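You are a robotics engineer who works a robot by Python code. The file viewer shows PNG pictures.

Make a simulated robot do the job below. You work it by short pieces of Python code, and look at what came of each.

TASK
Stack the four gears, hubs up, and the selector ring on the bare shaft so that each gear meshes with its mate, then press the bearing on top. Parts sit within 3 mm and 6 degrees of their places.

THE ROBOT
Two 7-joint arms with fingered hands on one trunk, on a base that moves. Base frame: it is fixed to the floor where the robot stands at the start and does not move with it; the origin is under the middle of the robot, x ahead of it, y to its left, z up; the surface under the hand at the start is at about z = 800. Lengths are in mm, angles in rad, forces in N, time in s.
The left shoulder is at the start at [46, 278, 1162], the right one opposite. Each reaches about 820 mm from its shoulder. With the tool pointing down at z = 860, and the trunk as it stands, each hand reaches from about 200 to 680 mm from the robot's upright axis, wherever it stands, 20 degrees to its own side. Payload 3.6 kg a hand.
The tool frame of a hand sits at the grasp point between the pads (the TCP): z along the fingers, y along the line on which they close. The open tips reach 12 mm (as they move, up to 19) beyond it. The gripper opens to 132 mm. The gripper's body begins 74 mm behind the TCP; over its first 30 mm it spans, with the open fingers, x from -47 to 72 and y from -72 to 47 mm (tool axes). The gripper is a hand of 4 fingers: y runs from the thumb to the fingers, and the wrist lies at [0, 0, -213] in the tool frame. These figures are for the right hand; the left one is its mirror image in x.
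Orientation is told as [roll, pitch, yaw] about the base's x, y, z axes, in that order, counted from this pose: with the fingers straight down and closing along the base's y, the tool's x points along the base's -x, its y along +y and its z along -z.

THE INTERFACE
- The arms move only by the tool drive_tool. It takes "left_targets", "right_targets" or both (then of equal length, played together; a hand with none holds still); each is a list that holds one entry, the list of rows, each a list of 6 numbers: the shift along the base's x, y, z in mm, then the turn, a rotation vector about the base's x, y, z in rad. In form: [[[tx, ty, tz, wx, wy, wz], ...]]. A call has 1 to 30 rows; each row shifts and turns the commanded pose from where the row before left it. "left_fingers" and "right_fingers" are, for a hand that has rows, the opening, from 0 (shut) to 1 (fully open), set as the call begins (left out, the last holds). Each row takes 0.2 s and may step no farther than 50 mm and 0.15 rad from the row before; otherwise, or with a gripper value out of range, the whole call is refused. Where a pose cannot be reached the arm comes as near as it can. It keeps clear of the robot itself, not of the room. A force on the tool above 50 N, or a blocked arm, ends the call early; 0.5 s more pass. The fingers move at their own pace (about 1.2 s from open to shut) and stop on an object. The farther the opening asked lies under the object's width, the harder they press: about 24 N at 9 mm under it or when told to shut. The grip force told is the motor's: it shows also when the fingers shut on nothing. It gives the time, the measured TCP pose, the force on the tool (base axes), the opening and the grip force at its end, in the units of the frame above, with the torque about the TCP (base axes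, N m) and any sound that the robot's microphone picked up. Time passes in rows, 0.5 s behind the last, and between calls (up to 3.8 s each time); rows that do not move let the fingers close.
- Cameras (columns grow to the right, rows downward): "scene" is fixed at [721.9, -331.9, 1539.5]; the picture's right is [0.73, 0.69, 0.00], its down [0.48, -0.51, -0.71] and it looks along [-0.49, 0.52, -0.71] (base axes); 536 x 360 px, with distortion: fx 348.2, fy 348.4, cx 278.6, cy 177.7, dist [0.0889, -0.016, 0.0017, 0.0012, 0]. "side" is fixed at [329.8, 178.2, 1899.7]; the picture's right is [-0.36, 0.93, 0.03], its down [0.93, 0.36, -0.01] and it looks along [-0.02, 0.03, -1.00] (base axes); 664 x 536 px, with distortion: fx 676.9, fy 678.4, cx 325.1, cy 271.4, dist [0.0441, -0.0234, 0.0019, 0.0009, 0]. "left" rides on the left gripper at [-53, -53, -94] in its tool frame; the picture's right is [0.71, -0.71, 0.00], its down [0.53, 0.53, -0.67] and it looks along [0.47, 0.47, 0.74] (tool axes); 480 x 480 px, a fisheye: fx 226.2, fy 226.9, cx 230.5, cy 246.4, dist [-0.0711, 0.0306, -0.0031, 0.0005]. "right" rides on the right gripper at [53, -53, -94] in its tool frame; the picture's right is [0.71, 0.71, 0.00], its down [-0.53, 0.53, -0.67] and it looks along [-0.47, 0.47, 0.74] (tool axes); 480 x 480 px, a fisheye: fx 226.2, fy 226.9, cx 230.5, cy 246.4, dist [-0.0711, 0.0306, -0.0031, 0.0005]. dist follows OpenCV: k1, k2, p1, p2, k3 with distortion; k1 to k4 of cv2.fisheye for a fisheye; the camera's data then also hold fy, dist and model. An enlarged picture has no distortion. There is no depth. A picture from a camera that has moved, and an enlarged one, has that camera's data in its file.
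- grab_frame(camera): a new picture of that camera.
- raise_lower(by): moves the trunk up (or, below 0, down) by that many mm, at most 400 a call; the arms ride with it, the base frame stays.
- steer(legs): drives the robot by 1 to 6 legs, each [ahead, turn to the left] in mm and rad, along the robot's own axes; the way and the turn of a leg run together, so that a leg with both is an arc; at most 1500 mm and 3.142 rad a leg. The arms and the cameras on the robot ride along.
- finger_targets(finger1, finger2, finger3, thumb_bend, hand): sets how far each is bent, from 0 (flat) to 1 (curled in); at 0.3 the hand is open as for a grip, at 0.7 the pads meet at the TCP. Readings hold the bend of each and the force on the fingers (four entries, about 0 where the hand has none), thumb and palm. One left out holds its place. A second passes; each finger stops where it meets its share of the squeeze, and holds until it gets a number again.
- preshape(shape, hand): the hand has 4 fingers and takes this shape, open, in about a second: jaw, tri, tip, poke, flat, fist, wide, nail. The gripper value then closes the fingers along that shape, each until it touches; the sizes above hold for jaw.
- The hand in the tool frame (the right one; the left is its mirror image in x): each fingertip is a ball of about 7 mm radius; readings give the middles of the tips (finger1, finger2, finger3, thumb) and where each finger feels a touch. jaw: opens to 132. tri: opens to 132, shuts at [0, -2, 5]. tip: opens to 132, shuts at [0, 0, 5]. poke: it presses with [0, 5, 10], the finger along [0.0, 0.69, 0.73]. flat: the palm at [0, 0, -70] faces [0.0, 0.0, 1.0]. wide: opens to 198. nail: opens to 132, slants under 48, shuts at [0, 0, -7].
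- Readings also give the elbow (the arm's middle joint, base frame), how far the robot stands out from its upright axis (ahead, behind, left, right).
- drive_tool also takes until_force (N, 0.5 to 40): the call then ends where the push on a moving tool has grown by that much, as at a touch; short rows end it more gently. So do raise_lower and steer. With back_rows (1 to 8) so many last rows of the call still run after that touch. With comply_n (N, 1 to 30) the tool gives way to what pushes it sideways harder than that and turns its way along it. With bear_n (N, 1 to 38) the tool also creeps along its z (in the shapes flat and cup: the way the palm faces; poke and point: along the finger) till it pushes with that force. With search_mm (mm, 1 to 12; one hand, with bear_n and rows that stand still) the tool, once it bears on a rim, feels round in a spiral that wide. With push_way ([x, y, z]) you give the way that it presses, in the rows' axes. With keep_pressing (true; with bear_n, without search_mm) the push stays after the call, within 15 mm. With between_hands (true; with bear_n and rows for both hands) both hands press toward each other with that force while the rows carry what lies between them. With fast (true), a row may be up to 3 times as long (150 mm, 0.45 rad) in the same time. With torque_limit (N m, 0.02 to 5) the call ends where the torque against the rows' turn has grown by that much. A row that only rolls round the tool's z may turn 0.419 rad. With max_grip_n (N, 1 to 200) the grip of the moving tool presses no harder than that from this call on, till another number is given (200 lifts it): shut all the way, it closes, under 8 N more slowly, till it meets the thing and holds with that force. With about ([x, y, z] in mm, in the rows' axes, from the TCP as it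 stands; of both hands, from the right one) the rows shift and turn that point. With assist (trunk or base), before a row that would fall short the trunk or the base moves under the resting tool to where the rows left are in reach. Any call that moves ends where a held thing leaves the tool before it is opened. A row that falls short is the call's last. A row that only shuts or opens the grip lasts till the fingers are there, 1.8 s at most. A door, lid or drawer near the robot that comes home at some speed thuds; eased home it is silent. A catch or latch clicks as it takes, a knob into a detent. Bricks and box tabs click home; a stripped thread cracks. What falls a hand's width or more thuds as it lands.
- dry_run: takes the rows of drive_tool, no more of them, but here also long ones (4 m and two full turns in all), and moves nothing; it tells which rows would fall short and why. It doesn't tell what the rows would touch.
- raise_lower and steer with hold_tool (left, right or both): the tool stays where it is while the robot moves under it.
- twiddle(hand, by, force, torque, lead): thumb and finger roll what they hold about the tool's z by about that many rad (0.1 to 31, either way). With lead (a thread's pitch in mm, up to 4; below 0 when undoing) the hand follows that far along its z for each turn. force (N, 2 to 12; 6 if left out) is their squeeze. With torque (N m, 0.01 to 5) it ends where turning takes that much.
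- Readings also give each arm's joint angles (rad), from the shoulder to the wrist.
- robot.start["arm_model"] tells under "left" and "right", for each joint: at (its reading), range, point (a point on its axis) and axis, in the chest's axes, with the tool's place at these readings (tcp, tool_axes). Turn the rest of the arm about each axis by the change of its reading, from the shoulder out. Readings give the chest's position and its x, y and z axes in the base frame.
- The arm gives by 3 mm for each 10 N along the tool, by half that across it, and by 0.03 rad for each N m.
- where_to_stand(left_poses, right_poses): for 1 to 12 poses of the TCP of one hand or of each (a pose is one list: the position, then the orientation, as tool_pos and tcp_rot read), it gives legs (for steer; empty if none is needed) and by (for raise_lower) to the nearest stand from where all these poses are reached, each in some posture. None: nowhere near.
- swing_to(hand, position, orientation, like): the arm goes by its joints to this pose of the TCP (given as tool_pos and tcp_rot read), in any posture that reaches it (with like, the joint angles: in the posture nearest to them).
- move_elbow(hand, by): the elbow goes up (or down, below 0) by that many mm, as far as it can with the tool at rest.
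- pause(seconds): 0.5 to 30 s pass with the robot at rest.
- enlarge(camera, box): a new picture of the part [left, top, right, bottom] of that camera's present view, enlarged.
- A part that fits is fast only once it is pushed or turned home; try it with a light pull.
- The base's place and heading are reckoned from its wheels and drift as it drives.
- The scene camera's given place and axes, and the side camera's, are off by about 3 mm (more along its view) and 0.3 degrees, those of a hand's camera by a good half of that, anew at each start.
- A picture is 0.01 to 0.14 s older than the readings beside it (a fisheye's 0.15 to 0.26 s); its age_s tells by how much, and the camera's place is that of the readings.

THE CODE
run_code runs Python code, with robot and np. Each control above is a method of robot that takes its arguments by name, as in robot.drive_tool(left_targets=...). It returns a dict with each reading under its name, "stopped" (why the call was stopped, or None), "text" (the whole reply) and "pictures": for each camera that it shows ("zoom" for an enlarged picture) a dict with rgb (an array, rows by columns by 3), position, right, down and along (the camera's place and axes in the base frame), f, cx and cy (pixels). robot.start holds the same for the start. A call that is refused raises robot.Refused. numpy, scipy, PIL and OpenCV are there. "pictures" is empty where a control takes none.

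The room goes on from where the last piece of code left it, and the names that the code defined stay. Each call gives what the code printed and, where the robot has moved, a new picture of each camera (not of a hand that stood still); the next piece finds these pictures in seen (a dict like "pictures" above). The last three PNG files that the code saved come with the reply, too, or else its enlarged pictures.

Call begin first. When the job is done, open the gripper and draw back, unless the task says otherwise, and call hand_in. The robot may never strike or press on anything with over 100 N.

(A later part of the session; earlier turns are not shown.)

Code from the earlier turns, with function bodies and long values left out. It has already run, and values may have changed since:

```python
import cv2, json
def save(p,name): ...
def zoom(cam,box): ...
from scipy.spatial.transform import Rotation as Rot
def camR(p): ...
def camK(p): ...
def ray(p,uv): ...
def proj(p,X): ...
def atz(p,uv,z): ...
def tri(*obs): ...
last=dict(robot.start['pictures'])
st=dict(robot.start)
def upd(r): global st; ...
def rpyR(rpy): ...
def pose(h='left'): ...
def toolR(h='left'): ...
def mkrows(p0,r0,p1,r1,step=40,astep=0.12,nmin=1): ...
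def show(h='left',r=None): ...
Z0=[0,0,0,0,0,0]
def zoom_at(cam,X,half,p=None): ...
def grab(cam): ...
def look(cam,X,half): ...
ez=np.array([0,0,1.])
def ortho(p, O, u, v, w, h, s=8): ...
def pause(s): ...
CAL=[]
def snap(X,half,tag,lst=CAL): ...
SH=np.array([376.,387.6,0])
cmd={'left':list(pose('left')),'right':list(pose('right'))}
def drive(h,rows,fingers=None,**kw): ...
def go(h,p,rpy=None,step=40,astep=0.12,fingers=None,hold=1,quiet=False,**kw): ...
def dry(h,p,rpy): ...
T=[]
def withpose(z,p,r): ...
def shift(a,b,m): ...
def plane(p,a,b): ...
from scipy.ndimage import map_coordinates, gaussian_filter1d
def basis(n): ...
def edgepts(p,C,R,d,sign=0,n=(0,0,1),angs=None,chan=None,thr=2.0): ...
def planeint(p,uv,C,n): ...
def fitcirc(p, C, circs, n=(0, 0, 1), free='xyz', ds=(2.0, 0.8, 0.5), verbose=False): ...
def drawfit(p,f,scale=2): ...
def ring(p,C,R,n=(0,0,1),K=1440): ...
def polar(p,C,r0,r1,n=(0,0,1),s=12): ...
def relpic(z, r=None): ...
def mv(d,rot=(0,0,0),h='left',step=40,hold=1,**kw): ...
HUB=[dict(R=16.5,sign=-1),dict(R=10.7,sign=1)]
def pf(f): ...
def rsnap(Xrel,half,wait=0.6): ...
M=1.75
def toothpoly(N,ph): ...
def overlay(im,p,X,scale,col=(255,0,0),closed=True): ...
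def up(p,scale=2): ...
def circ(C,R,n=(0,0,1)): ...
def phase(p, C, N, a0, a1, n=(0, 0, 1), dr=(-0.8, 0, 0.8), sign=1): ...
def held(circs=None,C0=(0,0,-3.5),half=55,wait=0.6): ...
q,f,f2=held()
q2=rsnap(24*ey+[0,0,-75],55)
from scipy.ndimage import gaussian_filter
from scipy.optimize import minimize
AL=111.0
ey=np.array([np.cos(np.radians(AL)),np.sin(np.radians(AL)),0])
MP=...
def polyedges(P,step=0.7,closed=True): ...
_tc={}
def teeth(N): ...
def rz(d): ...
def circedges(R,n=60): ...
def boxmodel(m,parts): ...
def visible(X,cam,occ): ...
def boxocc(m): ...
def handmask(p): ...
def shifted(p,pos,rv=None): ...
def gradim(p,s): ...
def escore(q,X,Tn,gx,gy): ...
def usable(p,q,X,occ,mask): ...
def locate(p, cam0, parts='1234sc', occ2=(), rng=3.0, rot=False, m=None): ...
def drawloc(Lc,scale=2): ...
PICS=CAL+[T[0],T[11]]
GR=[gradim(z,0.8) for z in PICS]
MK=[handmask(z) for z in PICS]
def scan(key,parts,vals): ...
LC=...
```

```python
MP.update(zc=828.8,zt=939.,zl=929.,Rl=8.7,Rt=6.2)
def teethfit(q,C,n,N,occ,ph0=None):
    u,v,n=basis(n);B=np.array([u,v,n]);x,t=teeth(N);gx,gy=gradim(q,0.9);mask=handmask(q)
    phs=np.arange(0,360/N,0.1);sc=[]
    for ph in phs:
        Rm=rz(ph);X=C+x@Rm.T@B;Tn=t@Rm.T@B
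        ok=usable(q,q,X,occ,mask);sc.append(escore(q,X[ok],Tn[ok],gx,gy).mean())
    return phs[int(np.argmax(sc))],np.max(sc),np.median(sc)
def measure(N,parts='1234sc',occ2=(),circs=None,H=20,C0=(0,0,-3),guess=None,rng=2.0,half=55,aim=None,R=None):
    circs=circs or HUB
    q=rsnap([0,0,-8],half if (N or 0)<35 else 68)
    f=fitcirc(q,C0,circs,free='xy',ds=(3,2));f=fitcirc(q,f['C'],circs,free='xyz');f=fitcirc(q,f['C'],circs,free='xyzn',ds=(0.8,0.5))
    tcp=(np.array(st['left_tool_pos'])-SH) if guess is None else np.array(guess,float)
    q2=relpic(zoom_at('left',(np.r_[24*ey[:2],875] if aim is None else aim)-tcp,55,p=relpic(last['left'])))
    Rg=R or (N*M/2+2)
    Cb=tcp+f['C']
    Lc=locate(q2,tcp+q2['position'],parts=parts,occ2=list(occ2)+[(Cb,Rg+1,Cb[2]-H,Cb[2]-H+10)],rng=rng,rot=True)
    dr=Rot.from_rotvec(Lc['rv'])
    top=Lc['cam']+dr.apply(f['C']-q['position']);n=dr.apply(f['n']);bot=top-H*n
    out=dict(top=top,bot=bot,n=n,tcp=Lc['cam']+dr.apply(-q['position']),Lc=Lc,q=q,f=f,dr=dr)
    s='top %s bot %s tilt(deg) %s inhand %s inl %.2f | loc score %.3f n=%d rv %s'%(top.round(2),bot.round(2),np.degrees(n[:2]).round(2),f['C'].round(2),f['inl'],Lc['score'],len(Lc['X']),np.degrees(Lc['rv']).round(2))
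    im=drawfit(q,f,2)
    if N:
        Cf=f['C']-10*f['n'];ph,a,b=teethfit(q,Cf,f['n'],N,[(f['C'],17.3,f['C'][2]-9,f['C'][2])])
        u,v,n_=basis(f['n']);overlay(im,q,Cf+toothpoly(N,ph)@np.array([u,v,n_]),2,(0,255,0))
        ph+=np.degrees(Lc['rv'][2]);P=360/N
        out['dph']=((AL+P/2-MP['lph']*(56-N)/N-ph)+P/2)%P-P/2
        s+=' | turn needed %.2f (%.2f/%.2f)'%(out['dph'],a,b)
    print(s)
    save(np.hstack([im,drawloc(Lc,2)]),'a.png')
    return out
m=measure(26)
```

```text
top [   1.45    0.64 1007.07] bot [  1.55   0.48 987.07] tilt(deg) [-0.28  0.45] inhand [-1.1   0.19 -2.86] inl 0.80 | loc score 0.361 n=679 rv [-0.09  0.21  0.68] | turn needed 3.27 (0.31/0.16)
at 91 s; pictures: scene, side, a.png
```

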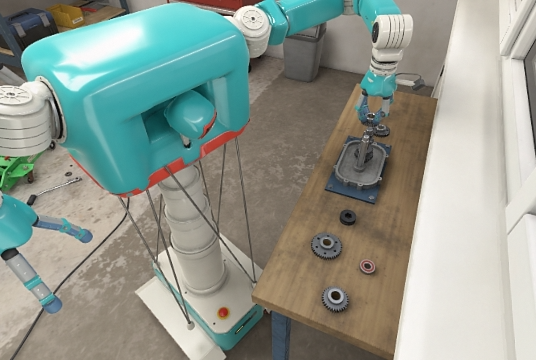

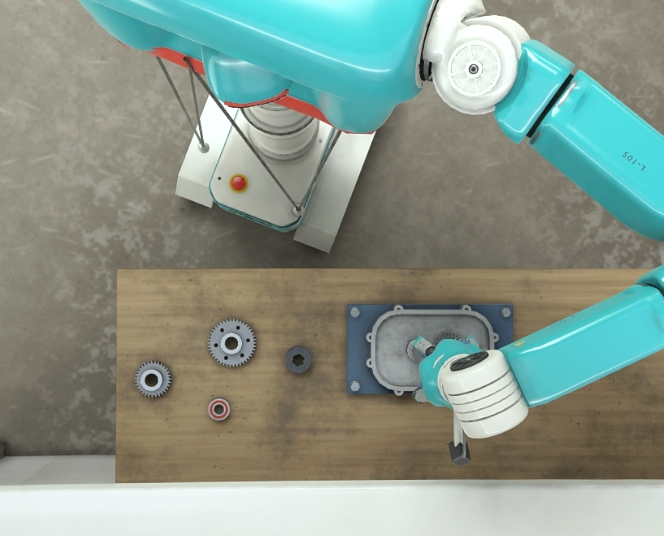

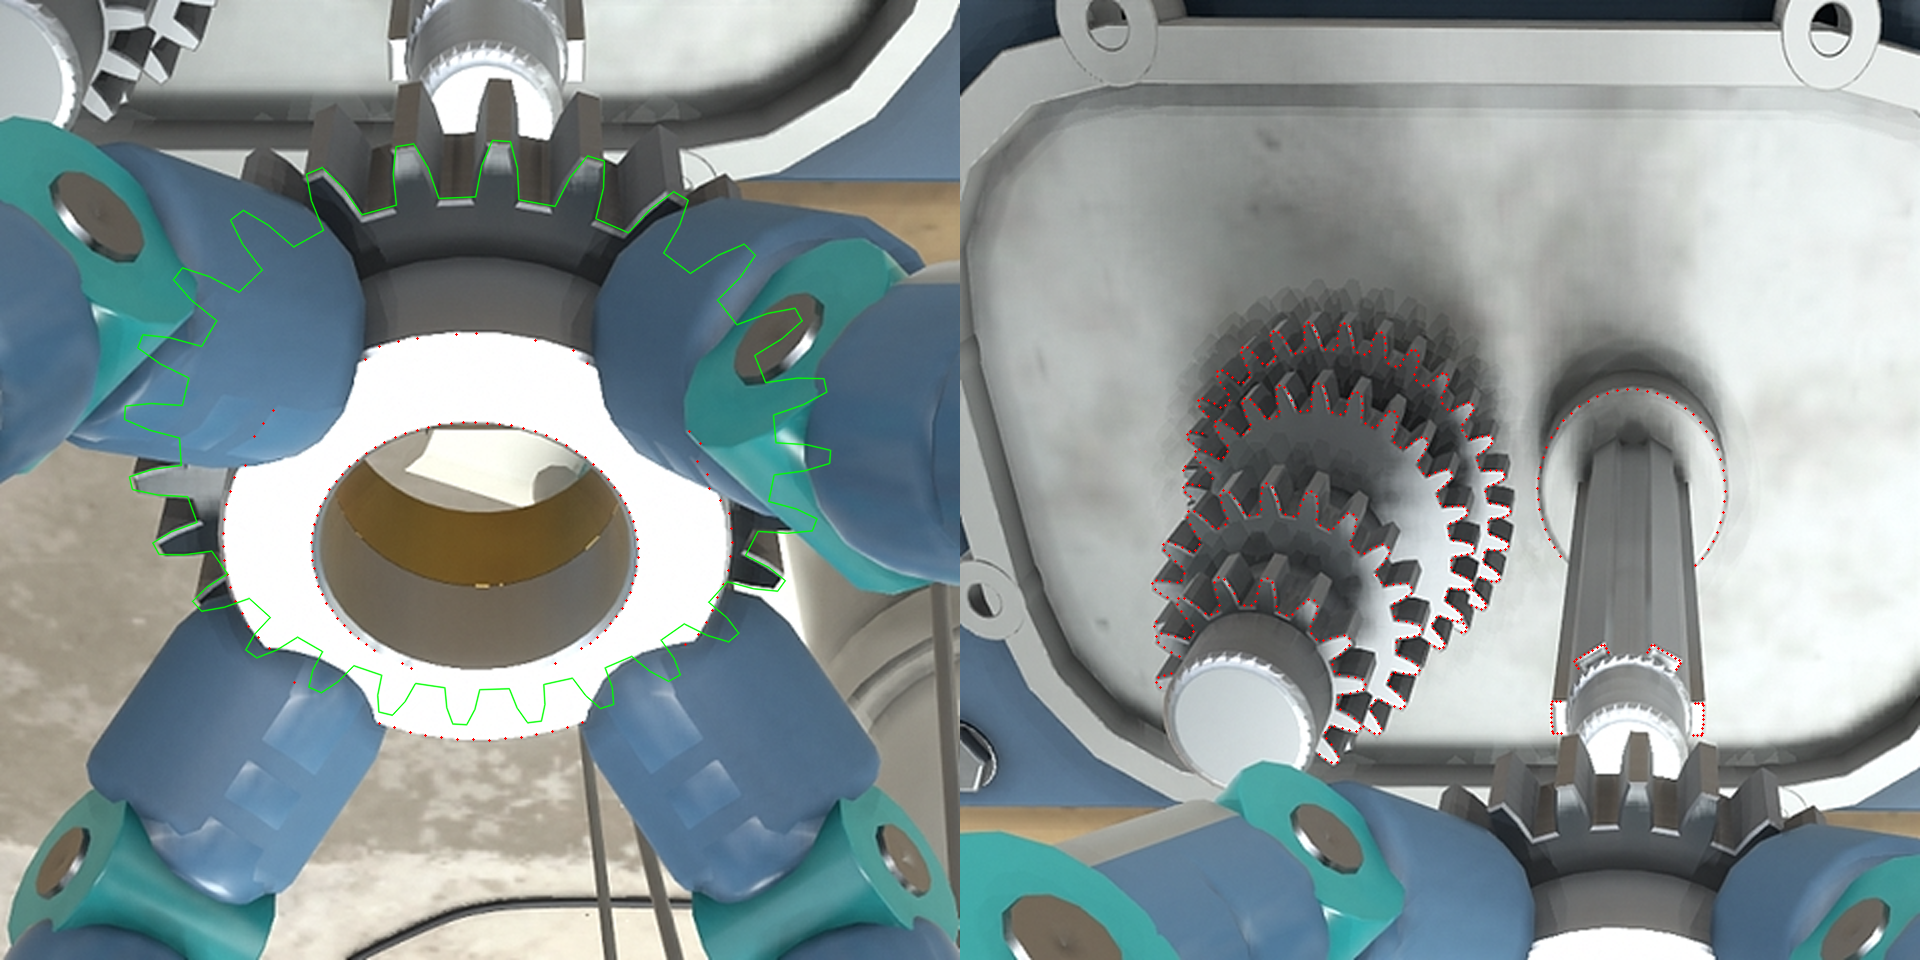

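```python
def correct(m,zbot,gain=1.0,tilt=0.0,turn=True,step=10,**kw):
    d=np.r_[-gain*m['bot'][:2],zbot-m['bot'][2]]
    rv=np.degrees(np.cross(m['n'],ez))*tilt+np.array([0,0,m.get('dph',0) if turn else 0])
    off=m['bot']-m['tcp']
    d=d-(Rot.from_rotvec(np.radians(rv)).apply(off)-off)
    r=mv(d,rot=rv,step=step,**kw)
    return m['tcp']+d
g=correct(m,945,tilt=0.7)
m=measure(26,guess=g)
g=correct(m,930,step=3,until_force=4)
m=measure(26,guess=g);print(st['left_mean force'])
```

```text
t 92.4 left pos [373.8 388.  968.2] rot [ 0.06 -0.11 69.16] F [0.5, 0.6, -1.4] T [-0.04, 0.01, 0.04] open 29.4 grip 23.9 stopped None
top [ -1.22  -0.12 965.16] bot [ -1.2   -0.26 945.16] tilt(deg) [-0.04  0.4 ] inhand [-1.13  0.09 -2.95] inl 0.80 | loc score 0.360 n=579 rv [-0.2   0.19  0.63] | turn needed 0.22 (0.28/0.15)
t 94.9 left pos [375.5 386.5 951.5] rot [ 0.11  0.06 69.67] F [0.0, 0.0, -0.7] T [-0.01, 0.0, -0.02] open 29.5 grip 23.7 stopped None
top [ -0.93  -0.31 950.33] bot [ -0.84  -0.45 930.33] tilt(deg) [-0.27  0.4 ] inhand [-1.03  0.12 -2.86] inl 0.82 | loc score 0.351 n=551 rv [-0.11 -0.    0.29] | turn needed 0.16 (0.26/0.14)
[0.0, 0.28, -1.27]
at 95 s; pictures: scene, left, side, a.png
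```

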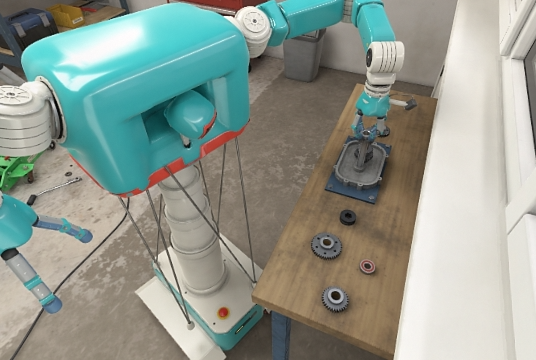

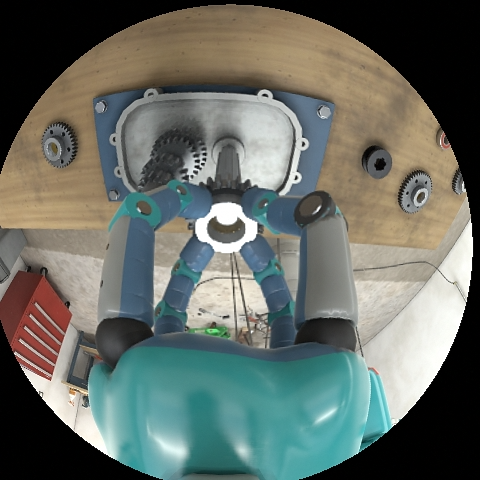

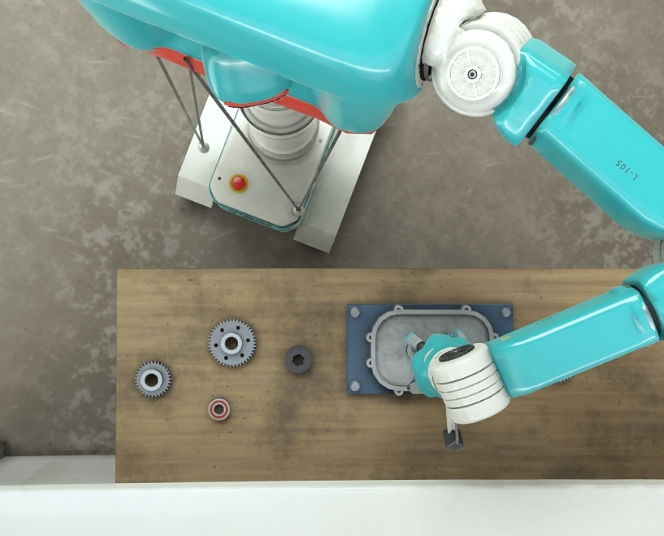

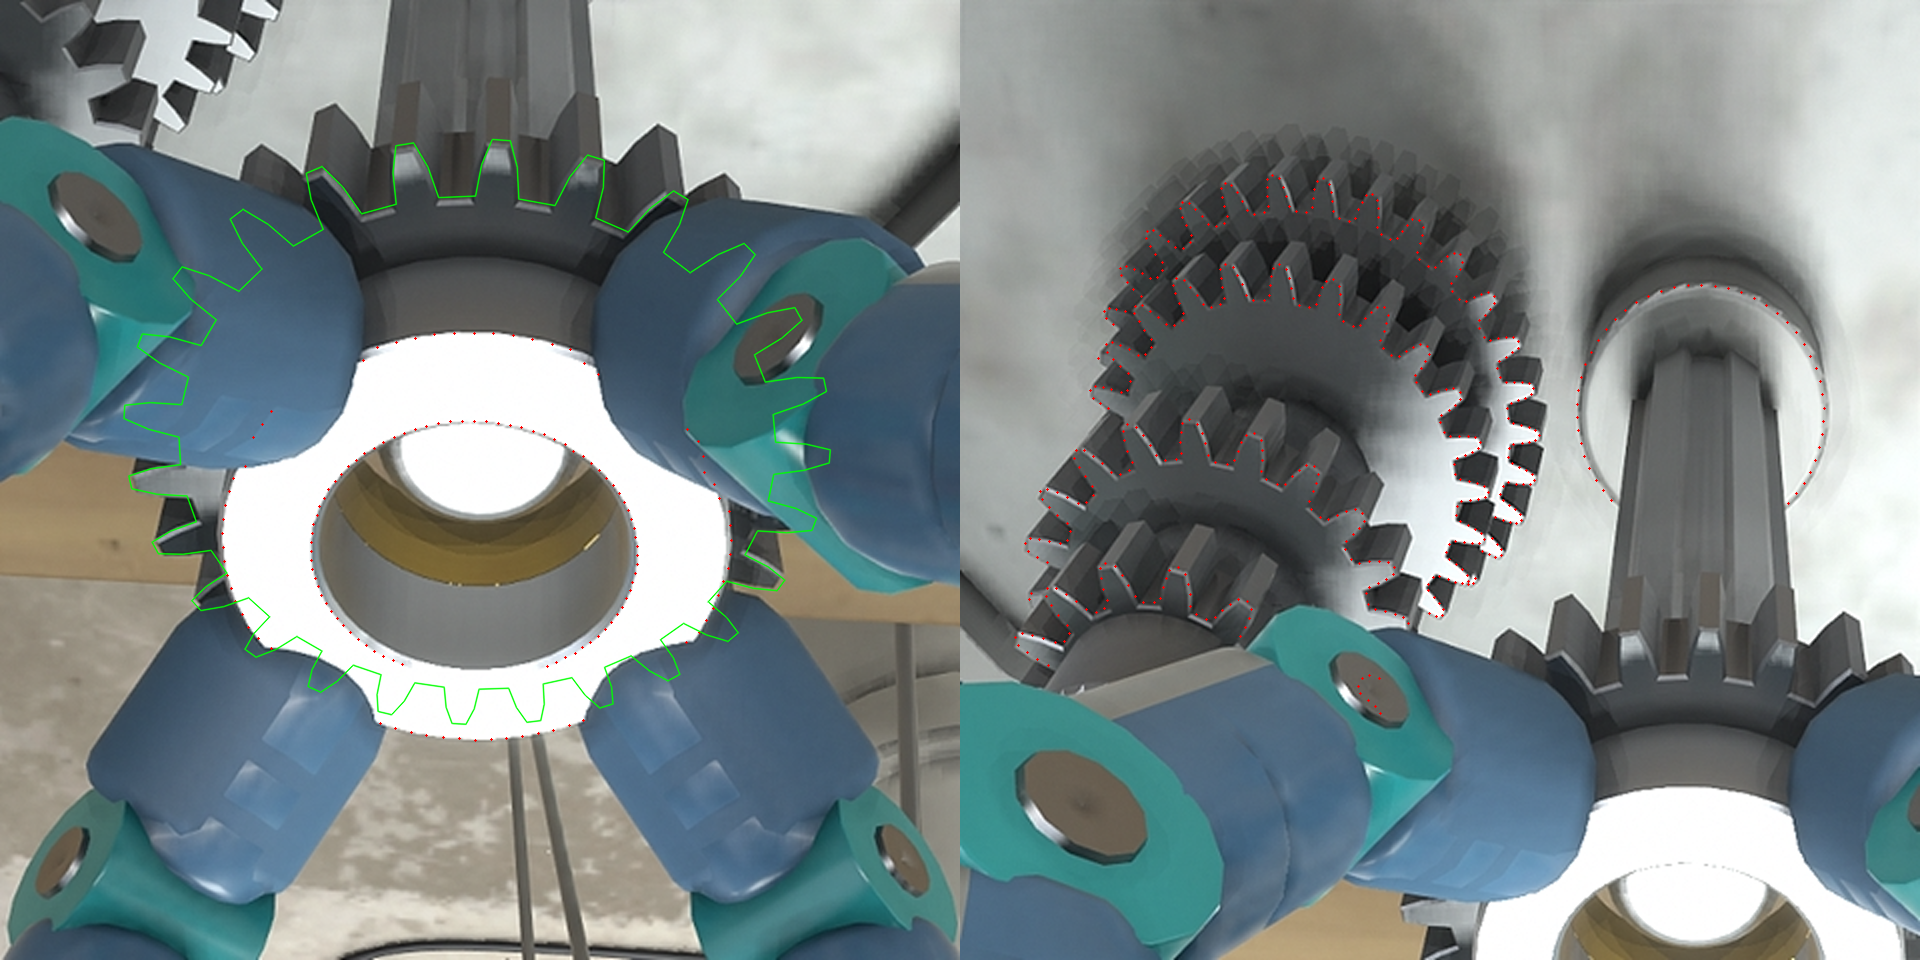

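```python
g=correct(m,927,step=3,until_force=4,turn=False)
m=measure(26,guess=g);print(st['left_mean force'])
if np.linalg.norm(m['bot'][:2])>0.3:
    g=correct(m,926.3,step=3,until_force=4,turn=False)
    m=measure(26,guess=g);print(st['left_mean force'])
g=correct(m,918,gain=0.5,step=1,until_force=4,turn=False)
m=measure(26,guess=g);print(st['left_mean force'])
```

```text
t 96.6 left pos [375.8 387.8 949.2] rot [ 0.06  0.11 69.56] F [0.0, 0.1, -1.4] T [0.01, 0.04, -0.03] open 29.3 grip 23.7 stopped None
top [ -0.89   0.16 946.65] bot [ -0.84   0.03 926.65] tilt(deg) [-0.13  0.39] inhand [-0.97  0.1  -2.9 ] inl 0.80 | loc score 0.350 n=538 rv [-0.23 -0.1   0.37] | turn needed 0.08 (0.26/0.14)
[0.22, -0.31, -1.34]
t 98.1 left pos [376.1 387.2 948.3] rot [ 0.17  0.06 69.73] F [0.5, 0.8, -0.6] T [-0.01, -0.03, -0.02] open 29.1 grip 24.0 stopped None
top [  0.81  -0.35 946.24] bot [  0.85  -0.43 926.24] tilt(deg) [-0.11  0.24] inhand [-1.01  0.07 -2.92] inl 0.82 | loc score 0.347 n=539 rv [-0.02  0.2   0.69] | turn needed -0.13 (0.27/0.15)
[0.15, 0.13, -1.58]
t 101.2 left pos [375.9 387.7 939.3] rot [ 0.11  0.06 69.73] F [0.4, 0.1, -2.0] T [-0.02, -0.01, -0.03] open 29.1 grip 24.3 stopped None
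top [  0.78   0.21 938.6 ] bot [  0.95   0.17 918.6 ] tilt(deg) [-0.48  0.13] inhand [-0.95  0.1  -2.84] inl 0.85 | loc score 0.346 n=489 rv [-0.14 -0.03  0.32] | turn needed 0.24 (0.27/0.14)
[-0.16, -0.16, -1.32]
at 102 s; pictures: scene, left, side, a.png
```

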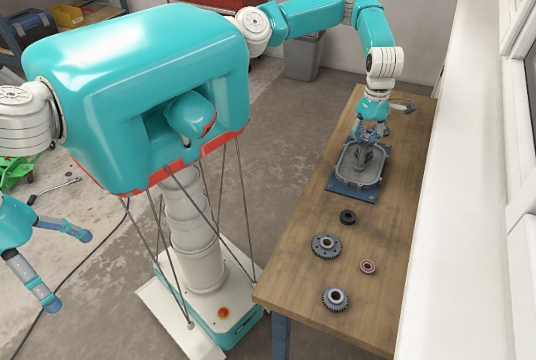

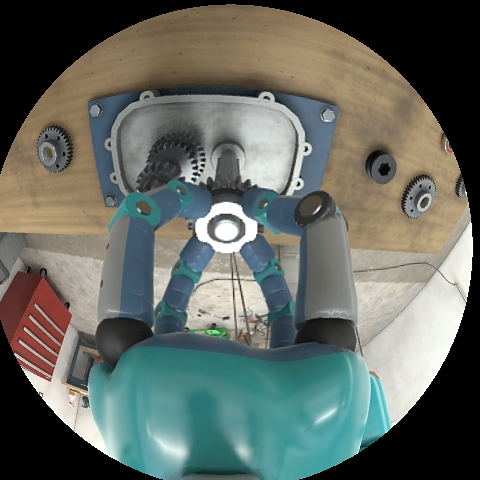

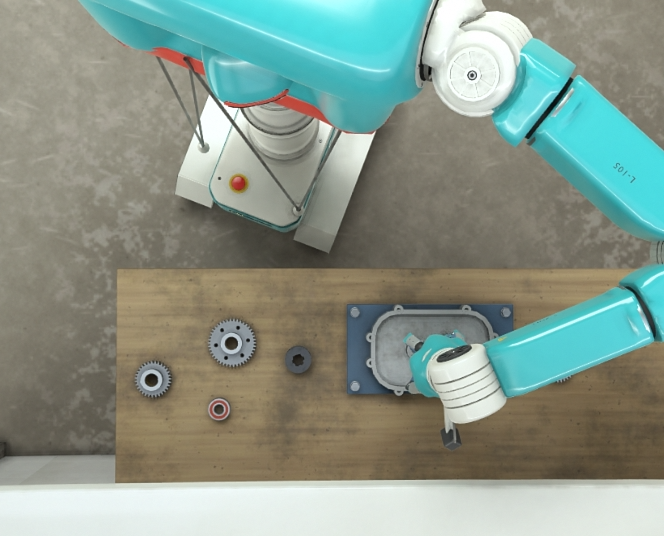

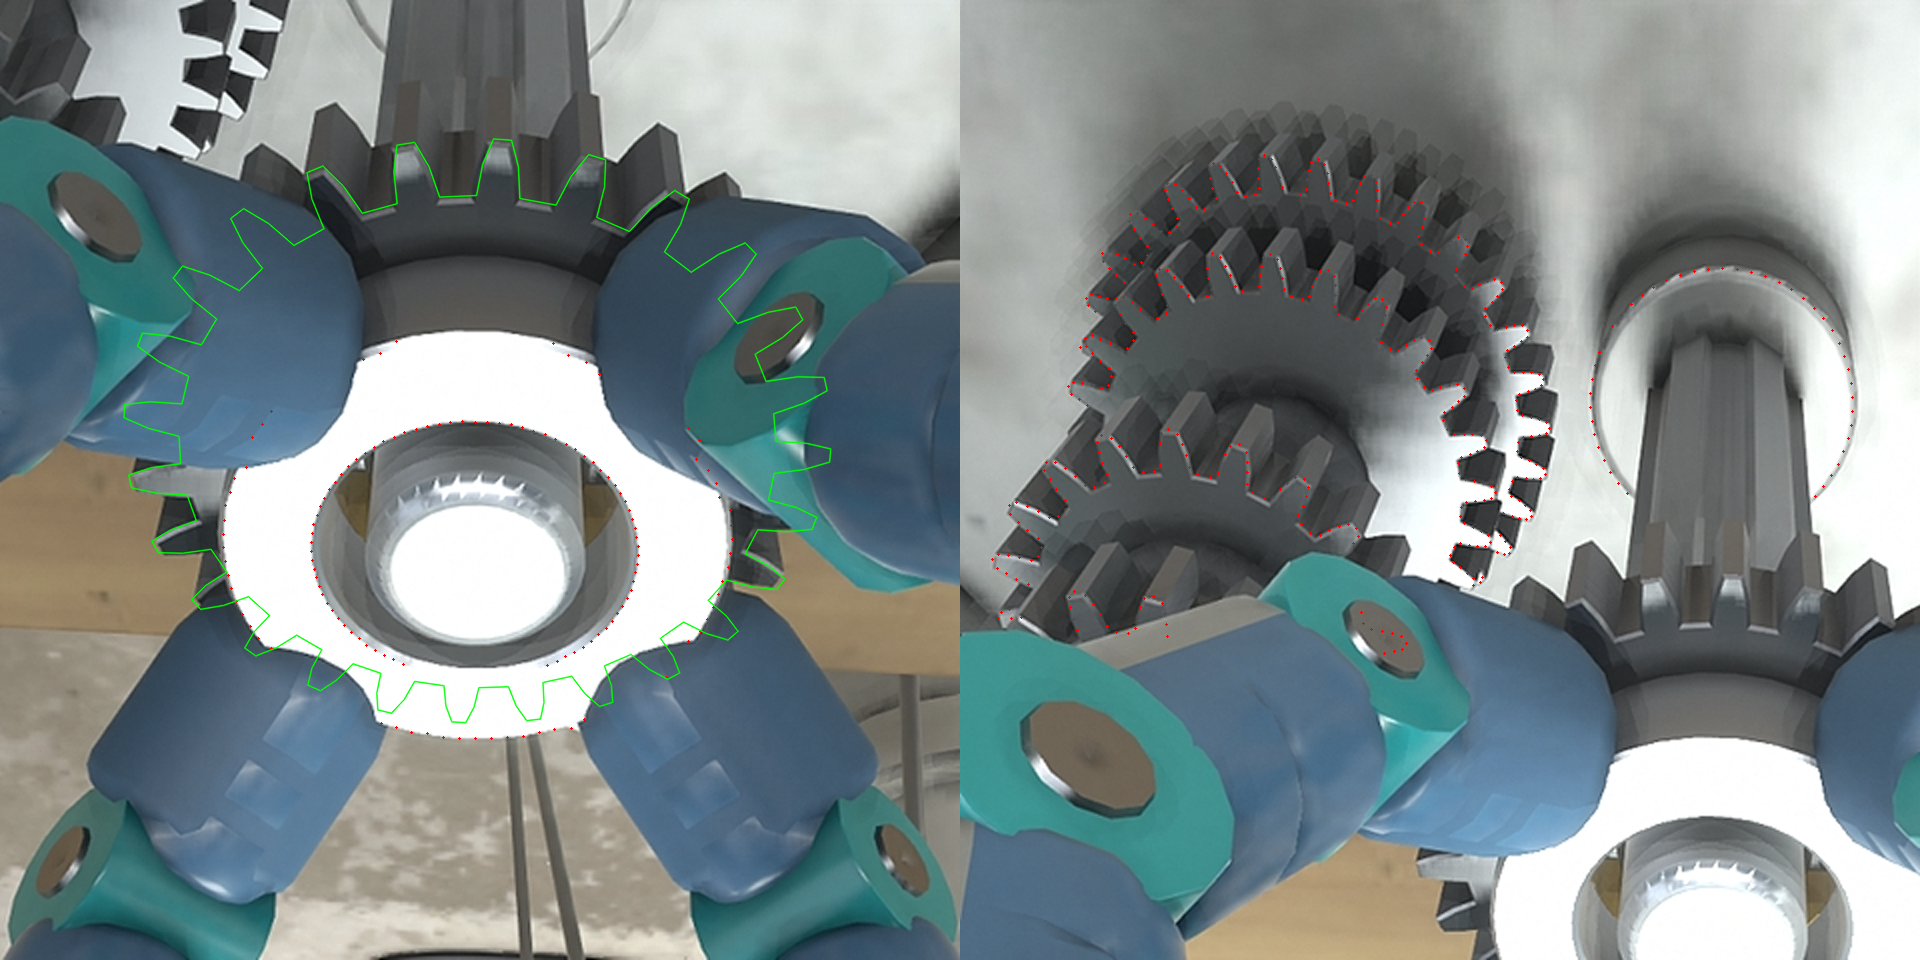

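```python
g=correct(m,890,gain=0.3,step=3,until_force=4,turn=False)
m=measure(26,guess=g,aim=np.r_[24*ey[:2],855]);print(st['left_mean force'],st['left_finger forces'])
g=correct(m,863,gain=0.3,step=3,until_force=4,turn=False)
m=measure(26,guess=g,aim=np.r_[24*ey[:2],845]);print(st['left_mean force'],st['left_finger forces'])
```

```text
t 104.5 left pos [375.4 387.6 910.8] rot [ 0.11  0.06 69.73] F [-1.2, 0.7, -0.9] T [0.02, -0.02, 0.0] open 29.0 grip 24.2 stopped None
top [ -0.32   0.06 908.2 ] bot [  0.04   0.32 888.21] tilt(deg) [-1.04 -0.73] inhand [-0.93  0.03 -2.9 ] inl 0.68 | loc score 0.307 n=363 rv [-0.12 -0.19  0.58] | turn needed 0.38 (0.25/0.15)
[0.27, 0.31, -1.31] [22.3, 22.6, 21.2, 0.0, 23.0, 0.0]
t 107.6 left pos [376.2 386.7 886.1] rot [ 0.17  0.11 69.73] F [-0.2, 1.1, -0.4] T [0.0, -0.02, 0.0] open 29.3 grip 24.4 stopped None
top [ -0.31  -0.11 883.17] bot [  0.04   0.14 863.17] tilt(deg) [-1.   -0.72] inhand [-1.02  0.21 -2.96] inl 0.64 | loc score 0.295 n=222 rv [-0.32 -0.2   0.53] | turn needed 0.92 (0.22/0.14)
[0.33, 1.96, -0.33] [22.8, 22.8, 21.3, 0.0, 22.4, 0.0]
at 108 s; pictures: scene, left, side, a.png
```

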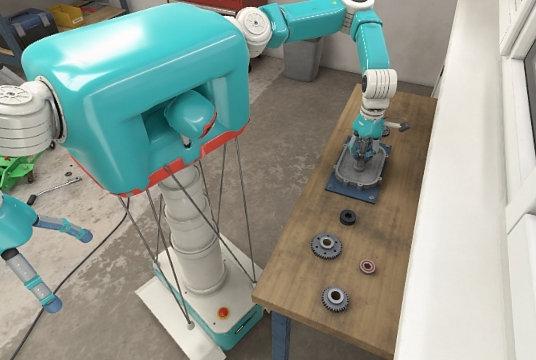

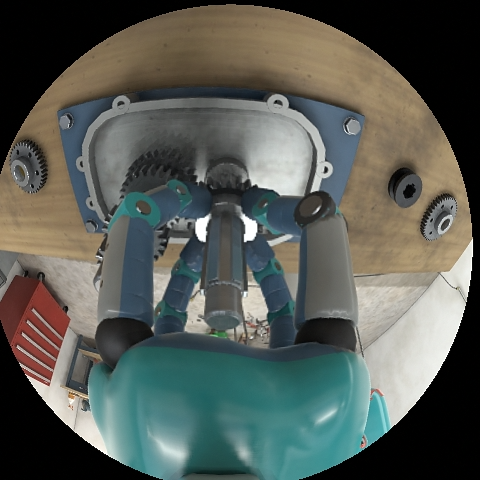

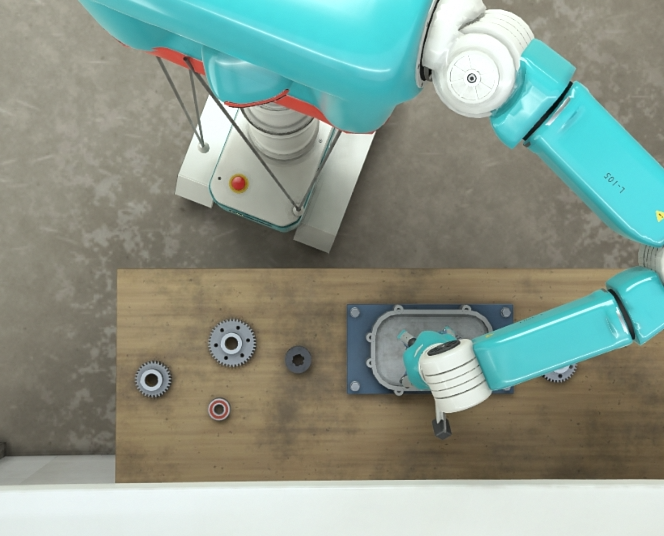

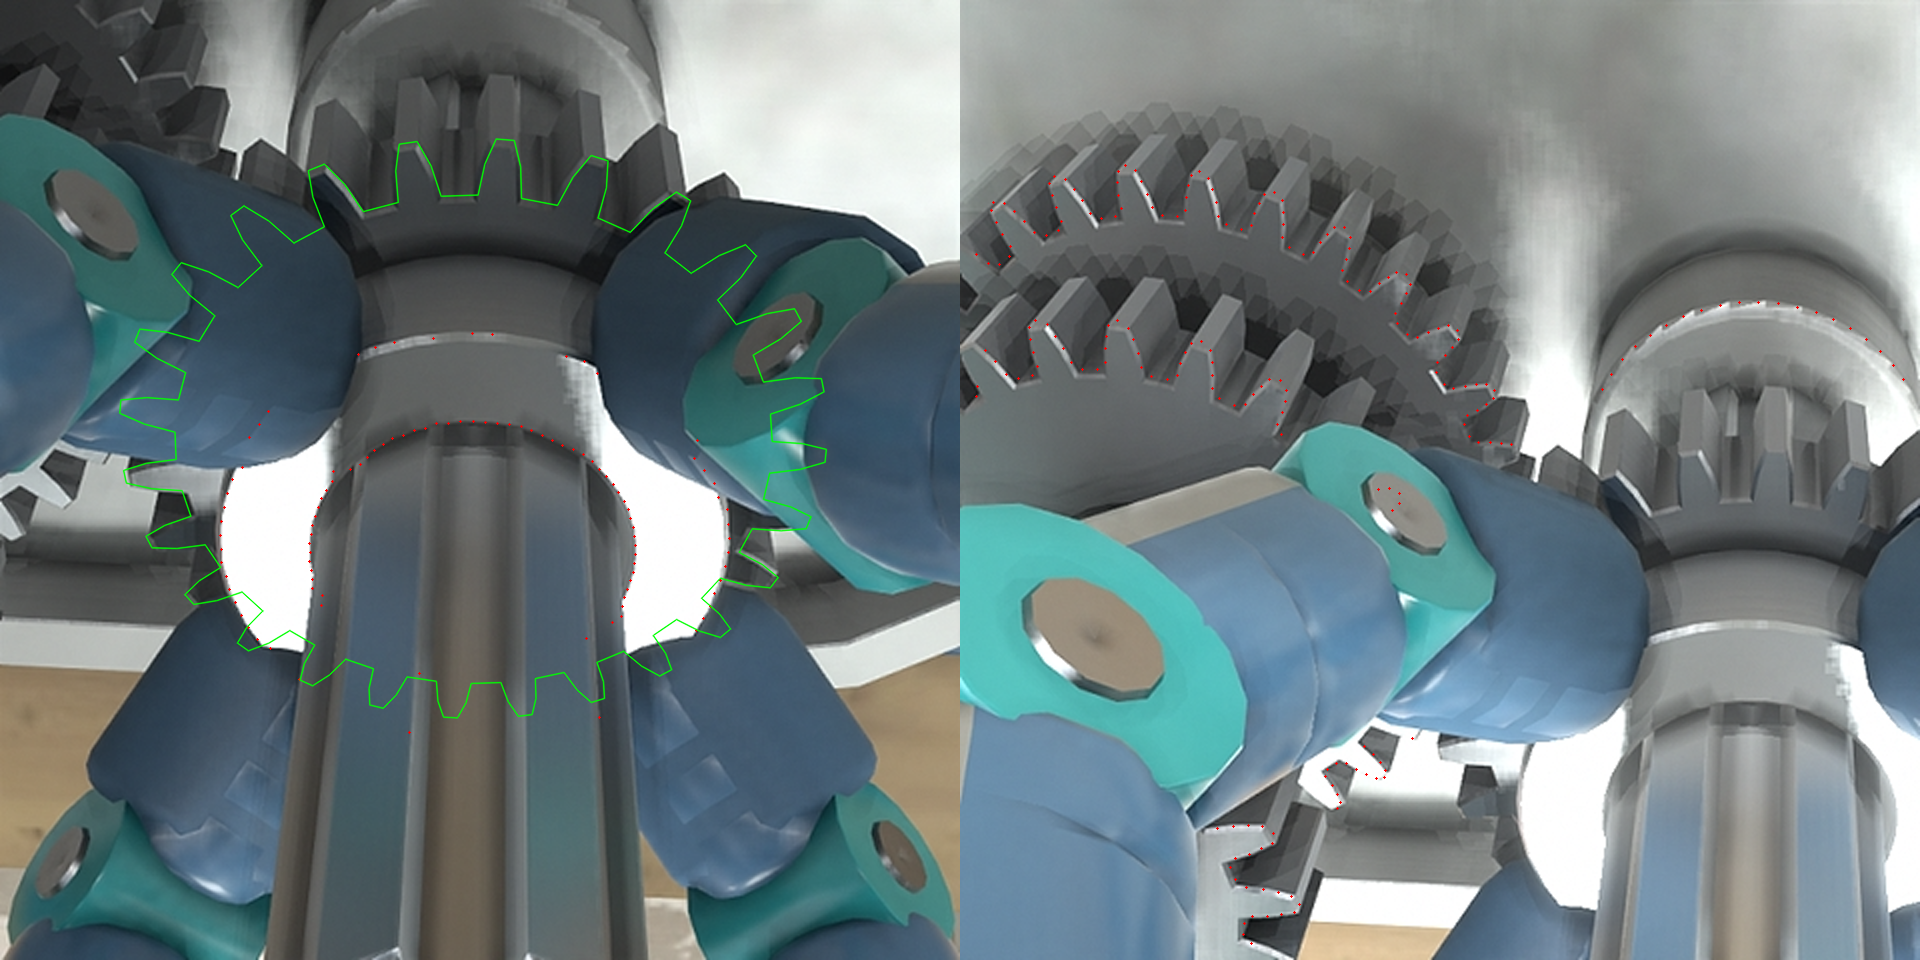

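```python
mv([0.1,0.5,0],rot=(0,0,0.5));pause(0.6);print(st['left_mean force'])
c0=cmd['left'][0].copy()
r=drive('left',[[0,0,-1,0,0,0]]*24,until_force=3);show();print(st['left_finger forces'],st.get('left_touch'))
g=m['tcp']+np.array(st['left_tool_pos'])-[376.2,386.7,886.1]
m=measure(26,guess=g,aim=np.r_[24*ey[:2],840]);print(st['left_mean force'],st['left_finger forces'])
```

```text
t 109.8 left pos [376.7 386.8 885.9] rot [ 0.11 -0.06 69.96] F [-1.2, 0.4, -1.5] T [0.0, 0.02, -0.03] open 29.4 grip 23.1 stopped None
[-1.62, 0.15, -1.66]
t 115.5 left pos [377.6 387.6 864.7] rot [ 0.11 -0.06 69.96] F [-2.4, -0.4, 0.2] T [-0.05, 0.08, 0.02] open 29.4 grip 24.2 stopped stopped in row 23 (left hand): the force on the tool changed by as much as was asked; the commanded pose now lies on the row's line, as far along as the tool got
[20.5, 23.4, 21.6, 0.1, 21.5, 1.0] [[-17.4, 0.2, 4.4], [-0.6, 16.7, 5.5], [15.2, 0.2, 5.2], [0.0, -15.7, 3.8]]
top [  1.03   0.07 862.57] bot [  1.04   0.44 842.57] tilt(deg) [-0.02 -1.07] inhand [-1.05  0.21 -2.91] inl 0.70 | loc score 0.319 n=135 rv [-0.14  0.62  0.39] | turn needed 1.06 (0.26/0.14)
[-2.14, 0.38, 0.42] [20.6, 23.3, 21.8, 0.0, 21.6, 1.1]
at 116 s; pictures: scene, left, side, a.png
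```

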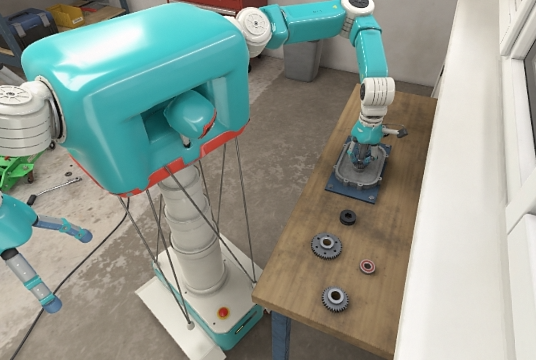

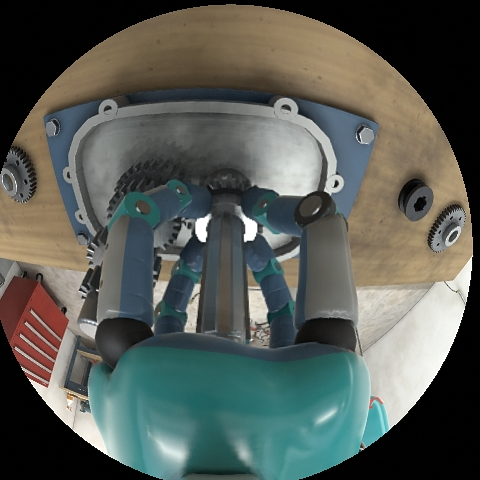

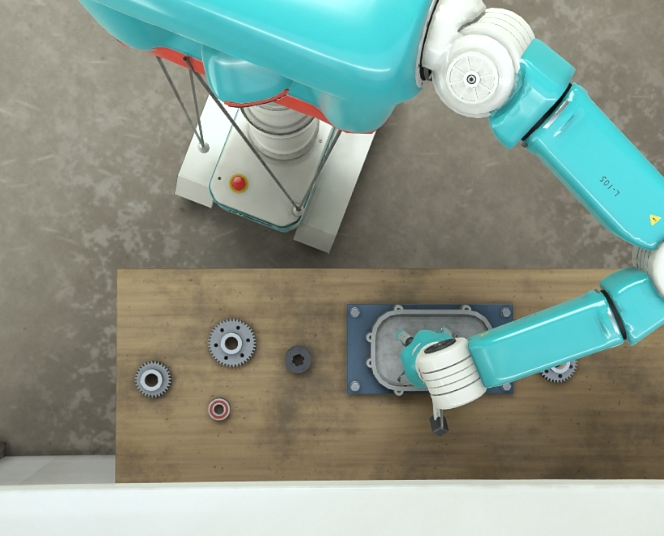

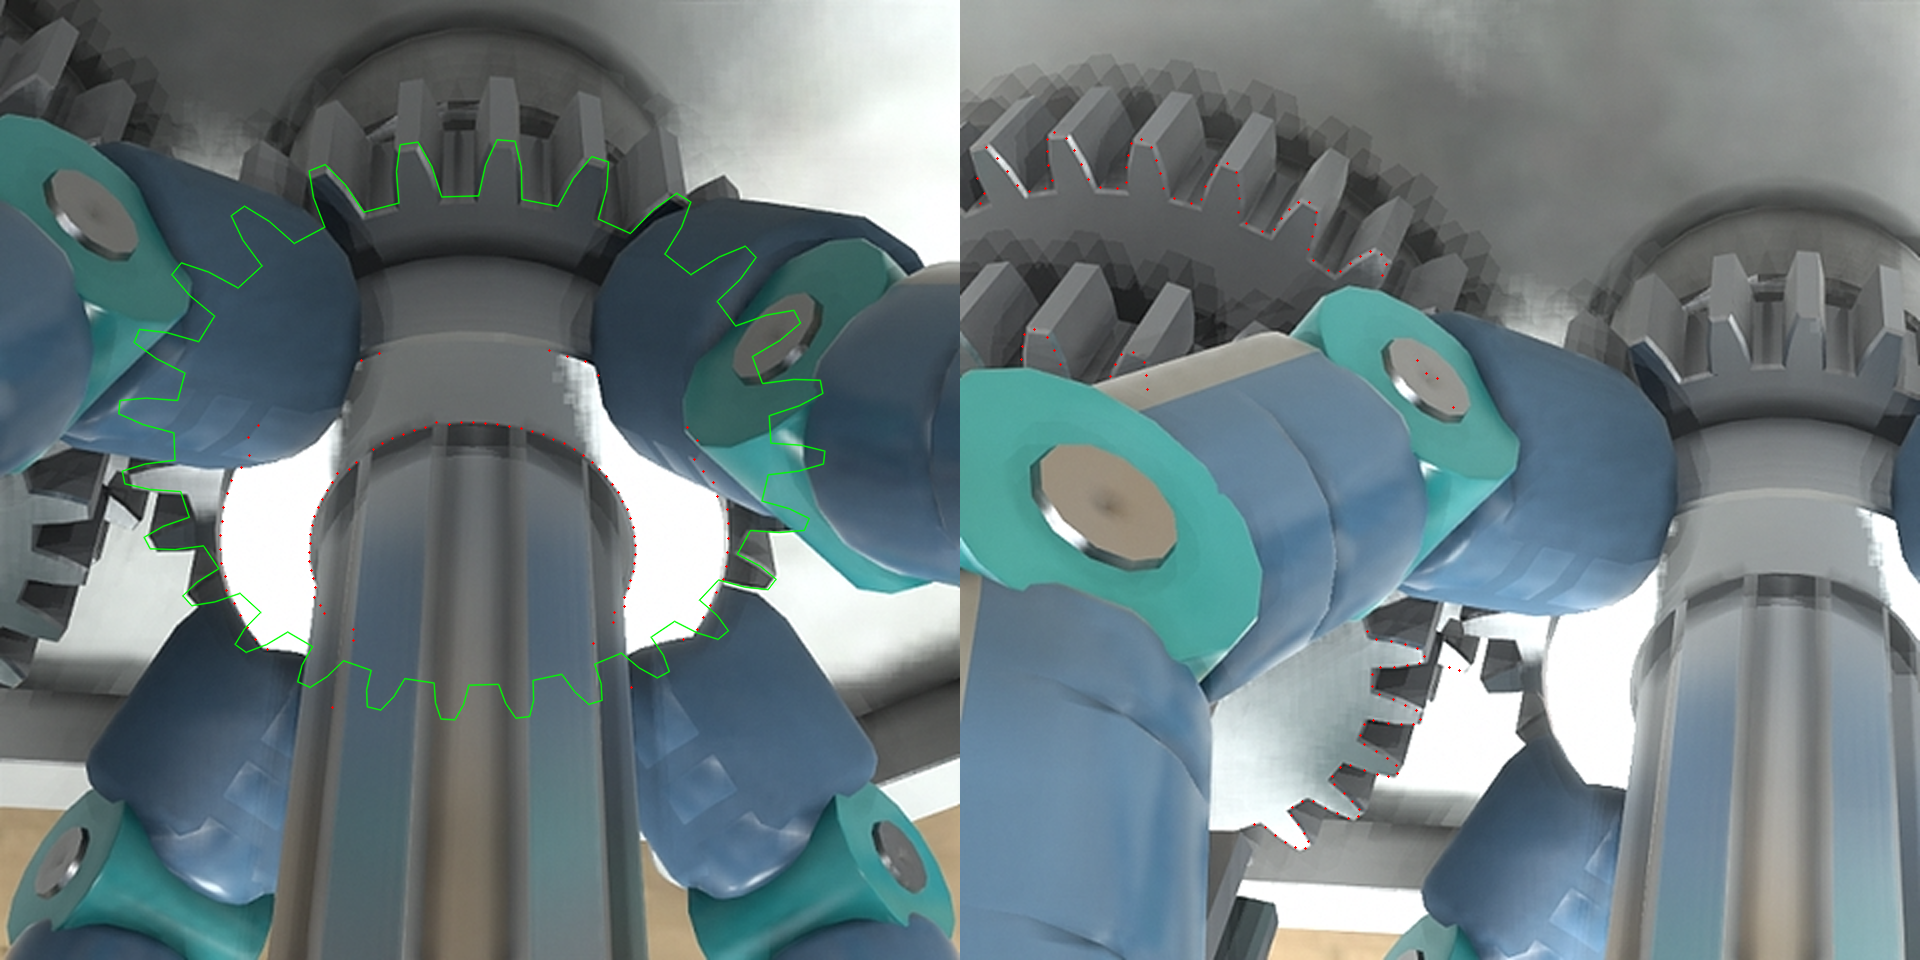

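```python
mv([-0.7,0,0.6],rot=(0,0,0.5));pause(0.6);print(st['left_mean force'],st['left_finger forces'])
def phase_onshaft(N,zface,guess,parts='12c',aimz=840,occ2=()):
    pause(0.6);p=relpic(grab('left'))
    q2=relpic(zoom_at('left',np.r_[22*ey[:2],aimz]-guess,80,p=p))
    O=np.zeros(3)
    Lc=locate(q2,guess+q2['position'],parts=parts,occ2=list(occ2)+[(O,N*M/2+3,zface-10,zface)],rng=1.6,rot=True)
    q=Lc['q'];best=None;x,t=teeth(N);gx,gy=gradim(q,0.9);mask=handmask(q)
    occ=boxocc(MP)+[(O,17.3,zface+1,zface+10)]
    for dz in np.arange(-1.5,1.51,0.25):
        ph,a,b=teethfit(q,np.array([0,0,zface+dz]),ez,N,occ)
        if best is None or a>best[0]: best=(a,ph,zface+dz,b)
    a,ph,zf,b=best;P=360/N;d=((AL+P/2-ph)+P/2)%P-P/2
    print('face z',zf,'turn needed %.2f'%d,'score %.2f/%.2f'%(a,b),'loc',round(Lc['score'],3),np.degrees(Lc['rv']),'tcp',Lc['cam']-q2['position'])
    im=drawloc(Lc,2);overlay(im,q,toothpoly(N,ph)+[0,0,zf],2,(0,255,0));save(im,'a.png')
    return d
d=phase_onshaft(26,853.2,m['tcp']+[-0.5,0,0.6])
```

```text
t 117.0 left pos [377.4 387.7 864.8] rot [ 0.17 -0.06 70.53] F [-0.3, -2.8, -0.4] T [0.0, -0.01, 0.0] open 29.4 grip 24.1 stopped None
[-0.32, -1.89, -0.54] [20.2, 22.0, 21.9, 0.0, 22.4, 0.7]
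face z 851.7 turn needed 0.25 score 0.29/0.17 loc 0.348 [ 0.204 -0.195  0.065] tcp [  1.02   -0.107 865.761]
at 118 s; pictures: scene, side, a.png
```

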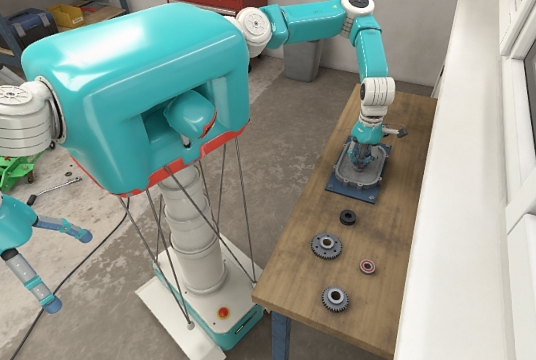

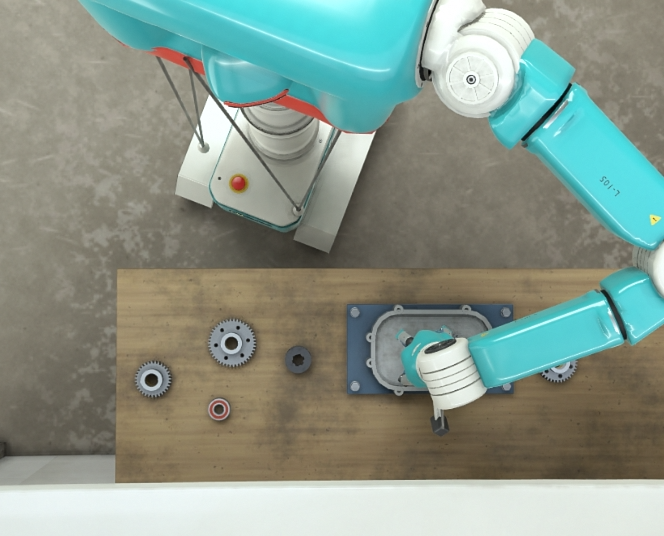

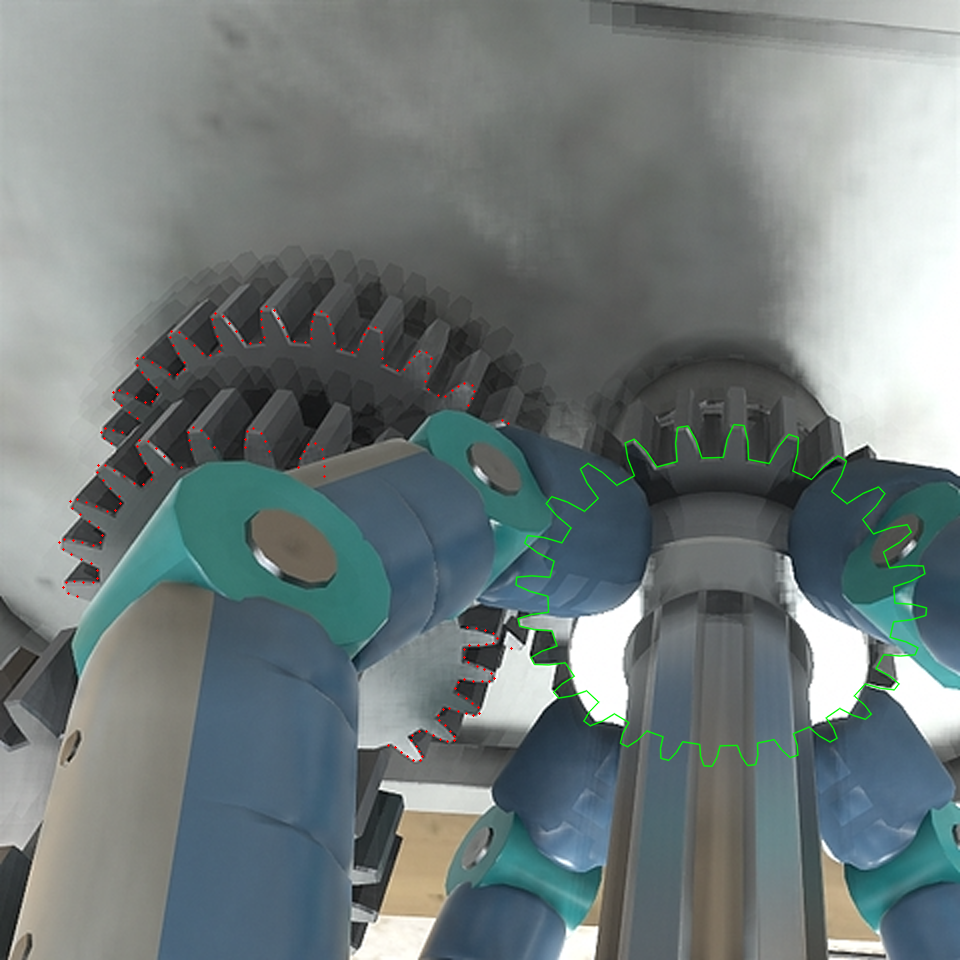

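```python
mv([0,-0.35,0.3]);pause(0.6);print(st['left_mean force'],st['left_finger forces'])
r=drive('left',[Z0]*4,fingers=39/132);show();print([l for l in r['text'].split('\n') if 'sound' in l or 'heard' in l or 'stopp' in l],st['left_finger forces'])
q=rsnap(15*ey+[0,0,-22],70);save(up(q),'b.png')
z=look('scene',SH+[0,0,860],30);save(up(z),'c.png')
```

```text
t 119.1 left pos [377.5 387.7 864.8] rot [ 0.17 -0.06 70.53] F [-1.1, -0.6, -1.4] T [0.01, -0.02, -0.01] open 29.4 grip 23.4 stopped None
[-1.77, -0.48, -1.03] [20.3, 22.3, 21.8, 0.0, 21.9, 0.7]
t 121.4 left pos [377.9 387.8 865.1] rot [ 0.17 -0.11 70.53] F [-0.3, -1.0, -0.2] T [-0.04, 0.0, -0.04] open 39.2 grip 0.1 stopped None
[] [0.1, 0.0, 0.0, 0.0, 0.0, 0.1]
at 122 s; pictures: scene, left, side, b.png, c.png
```

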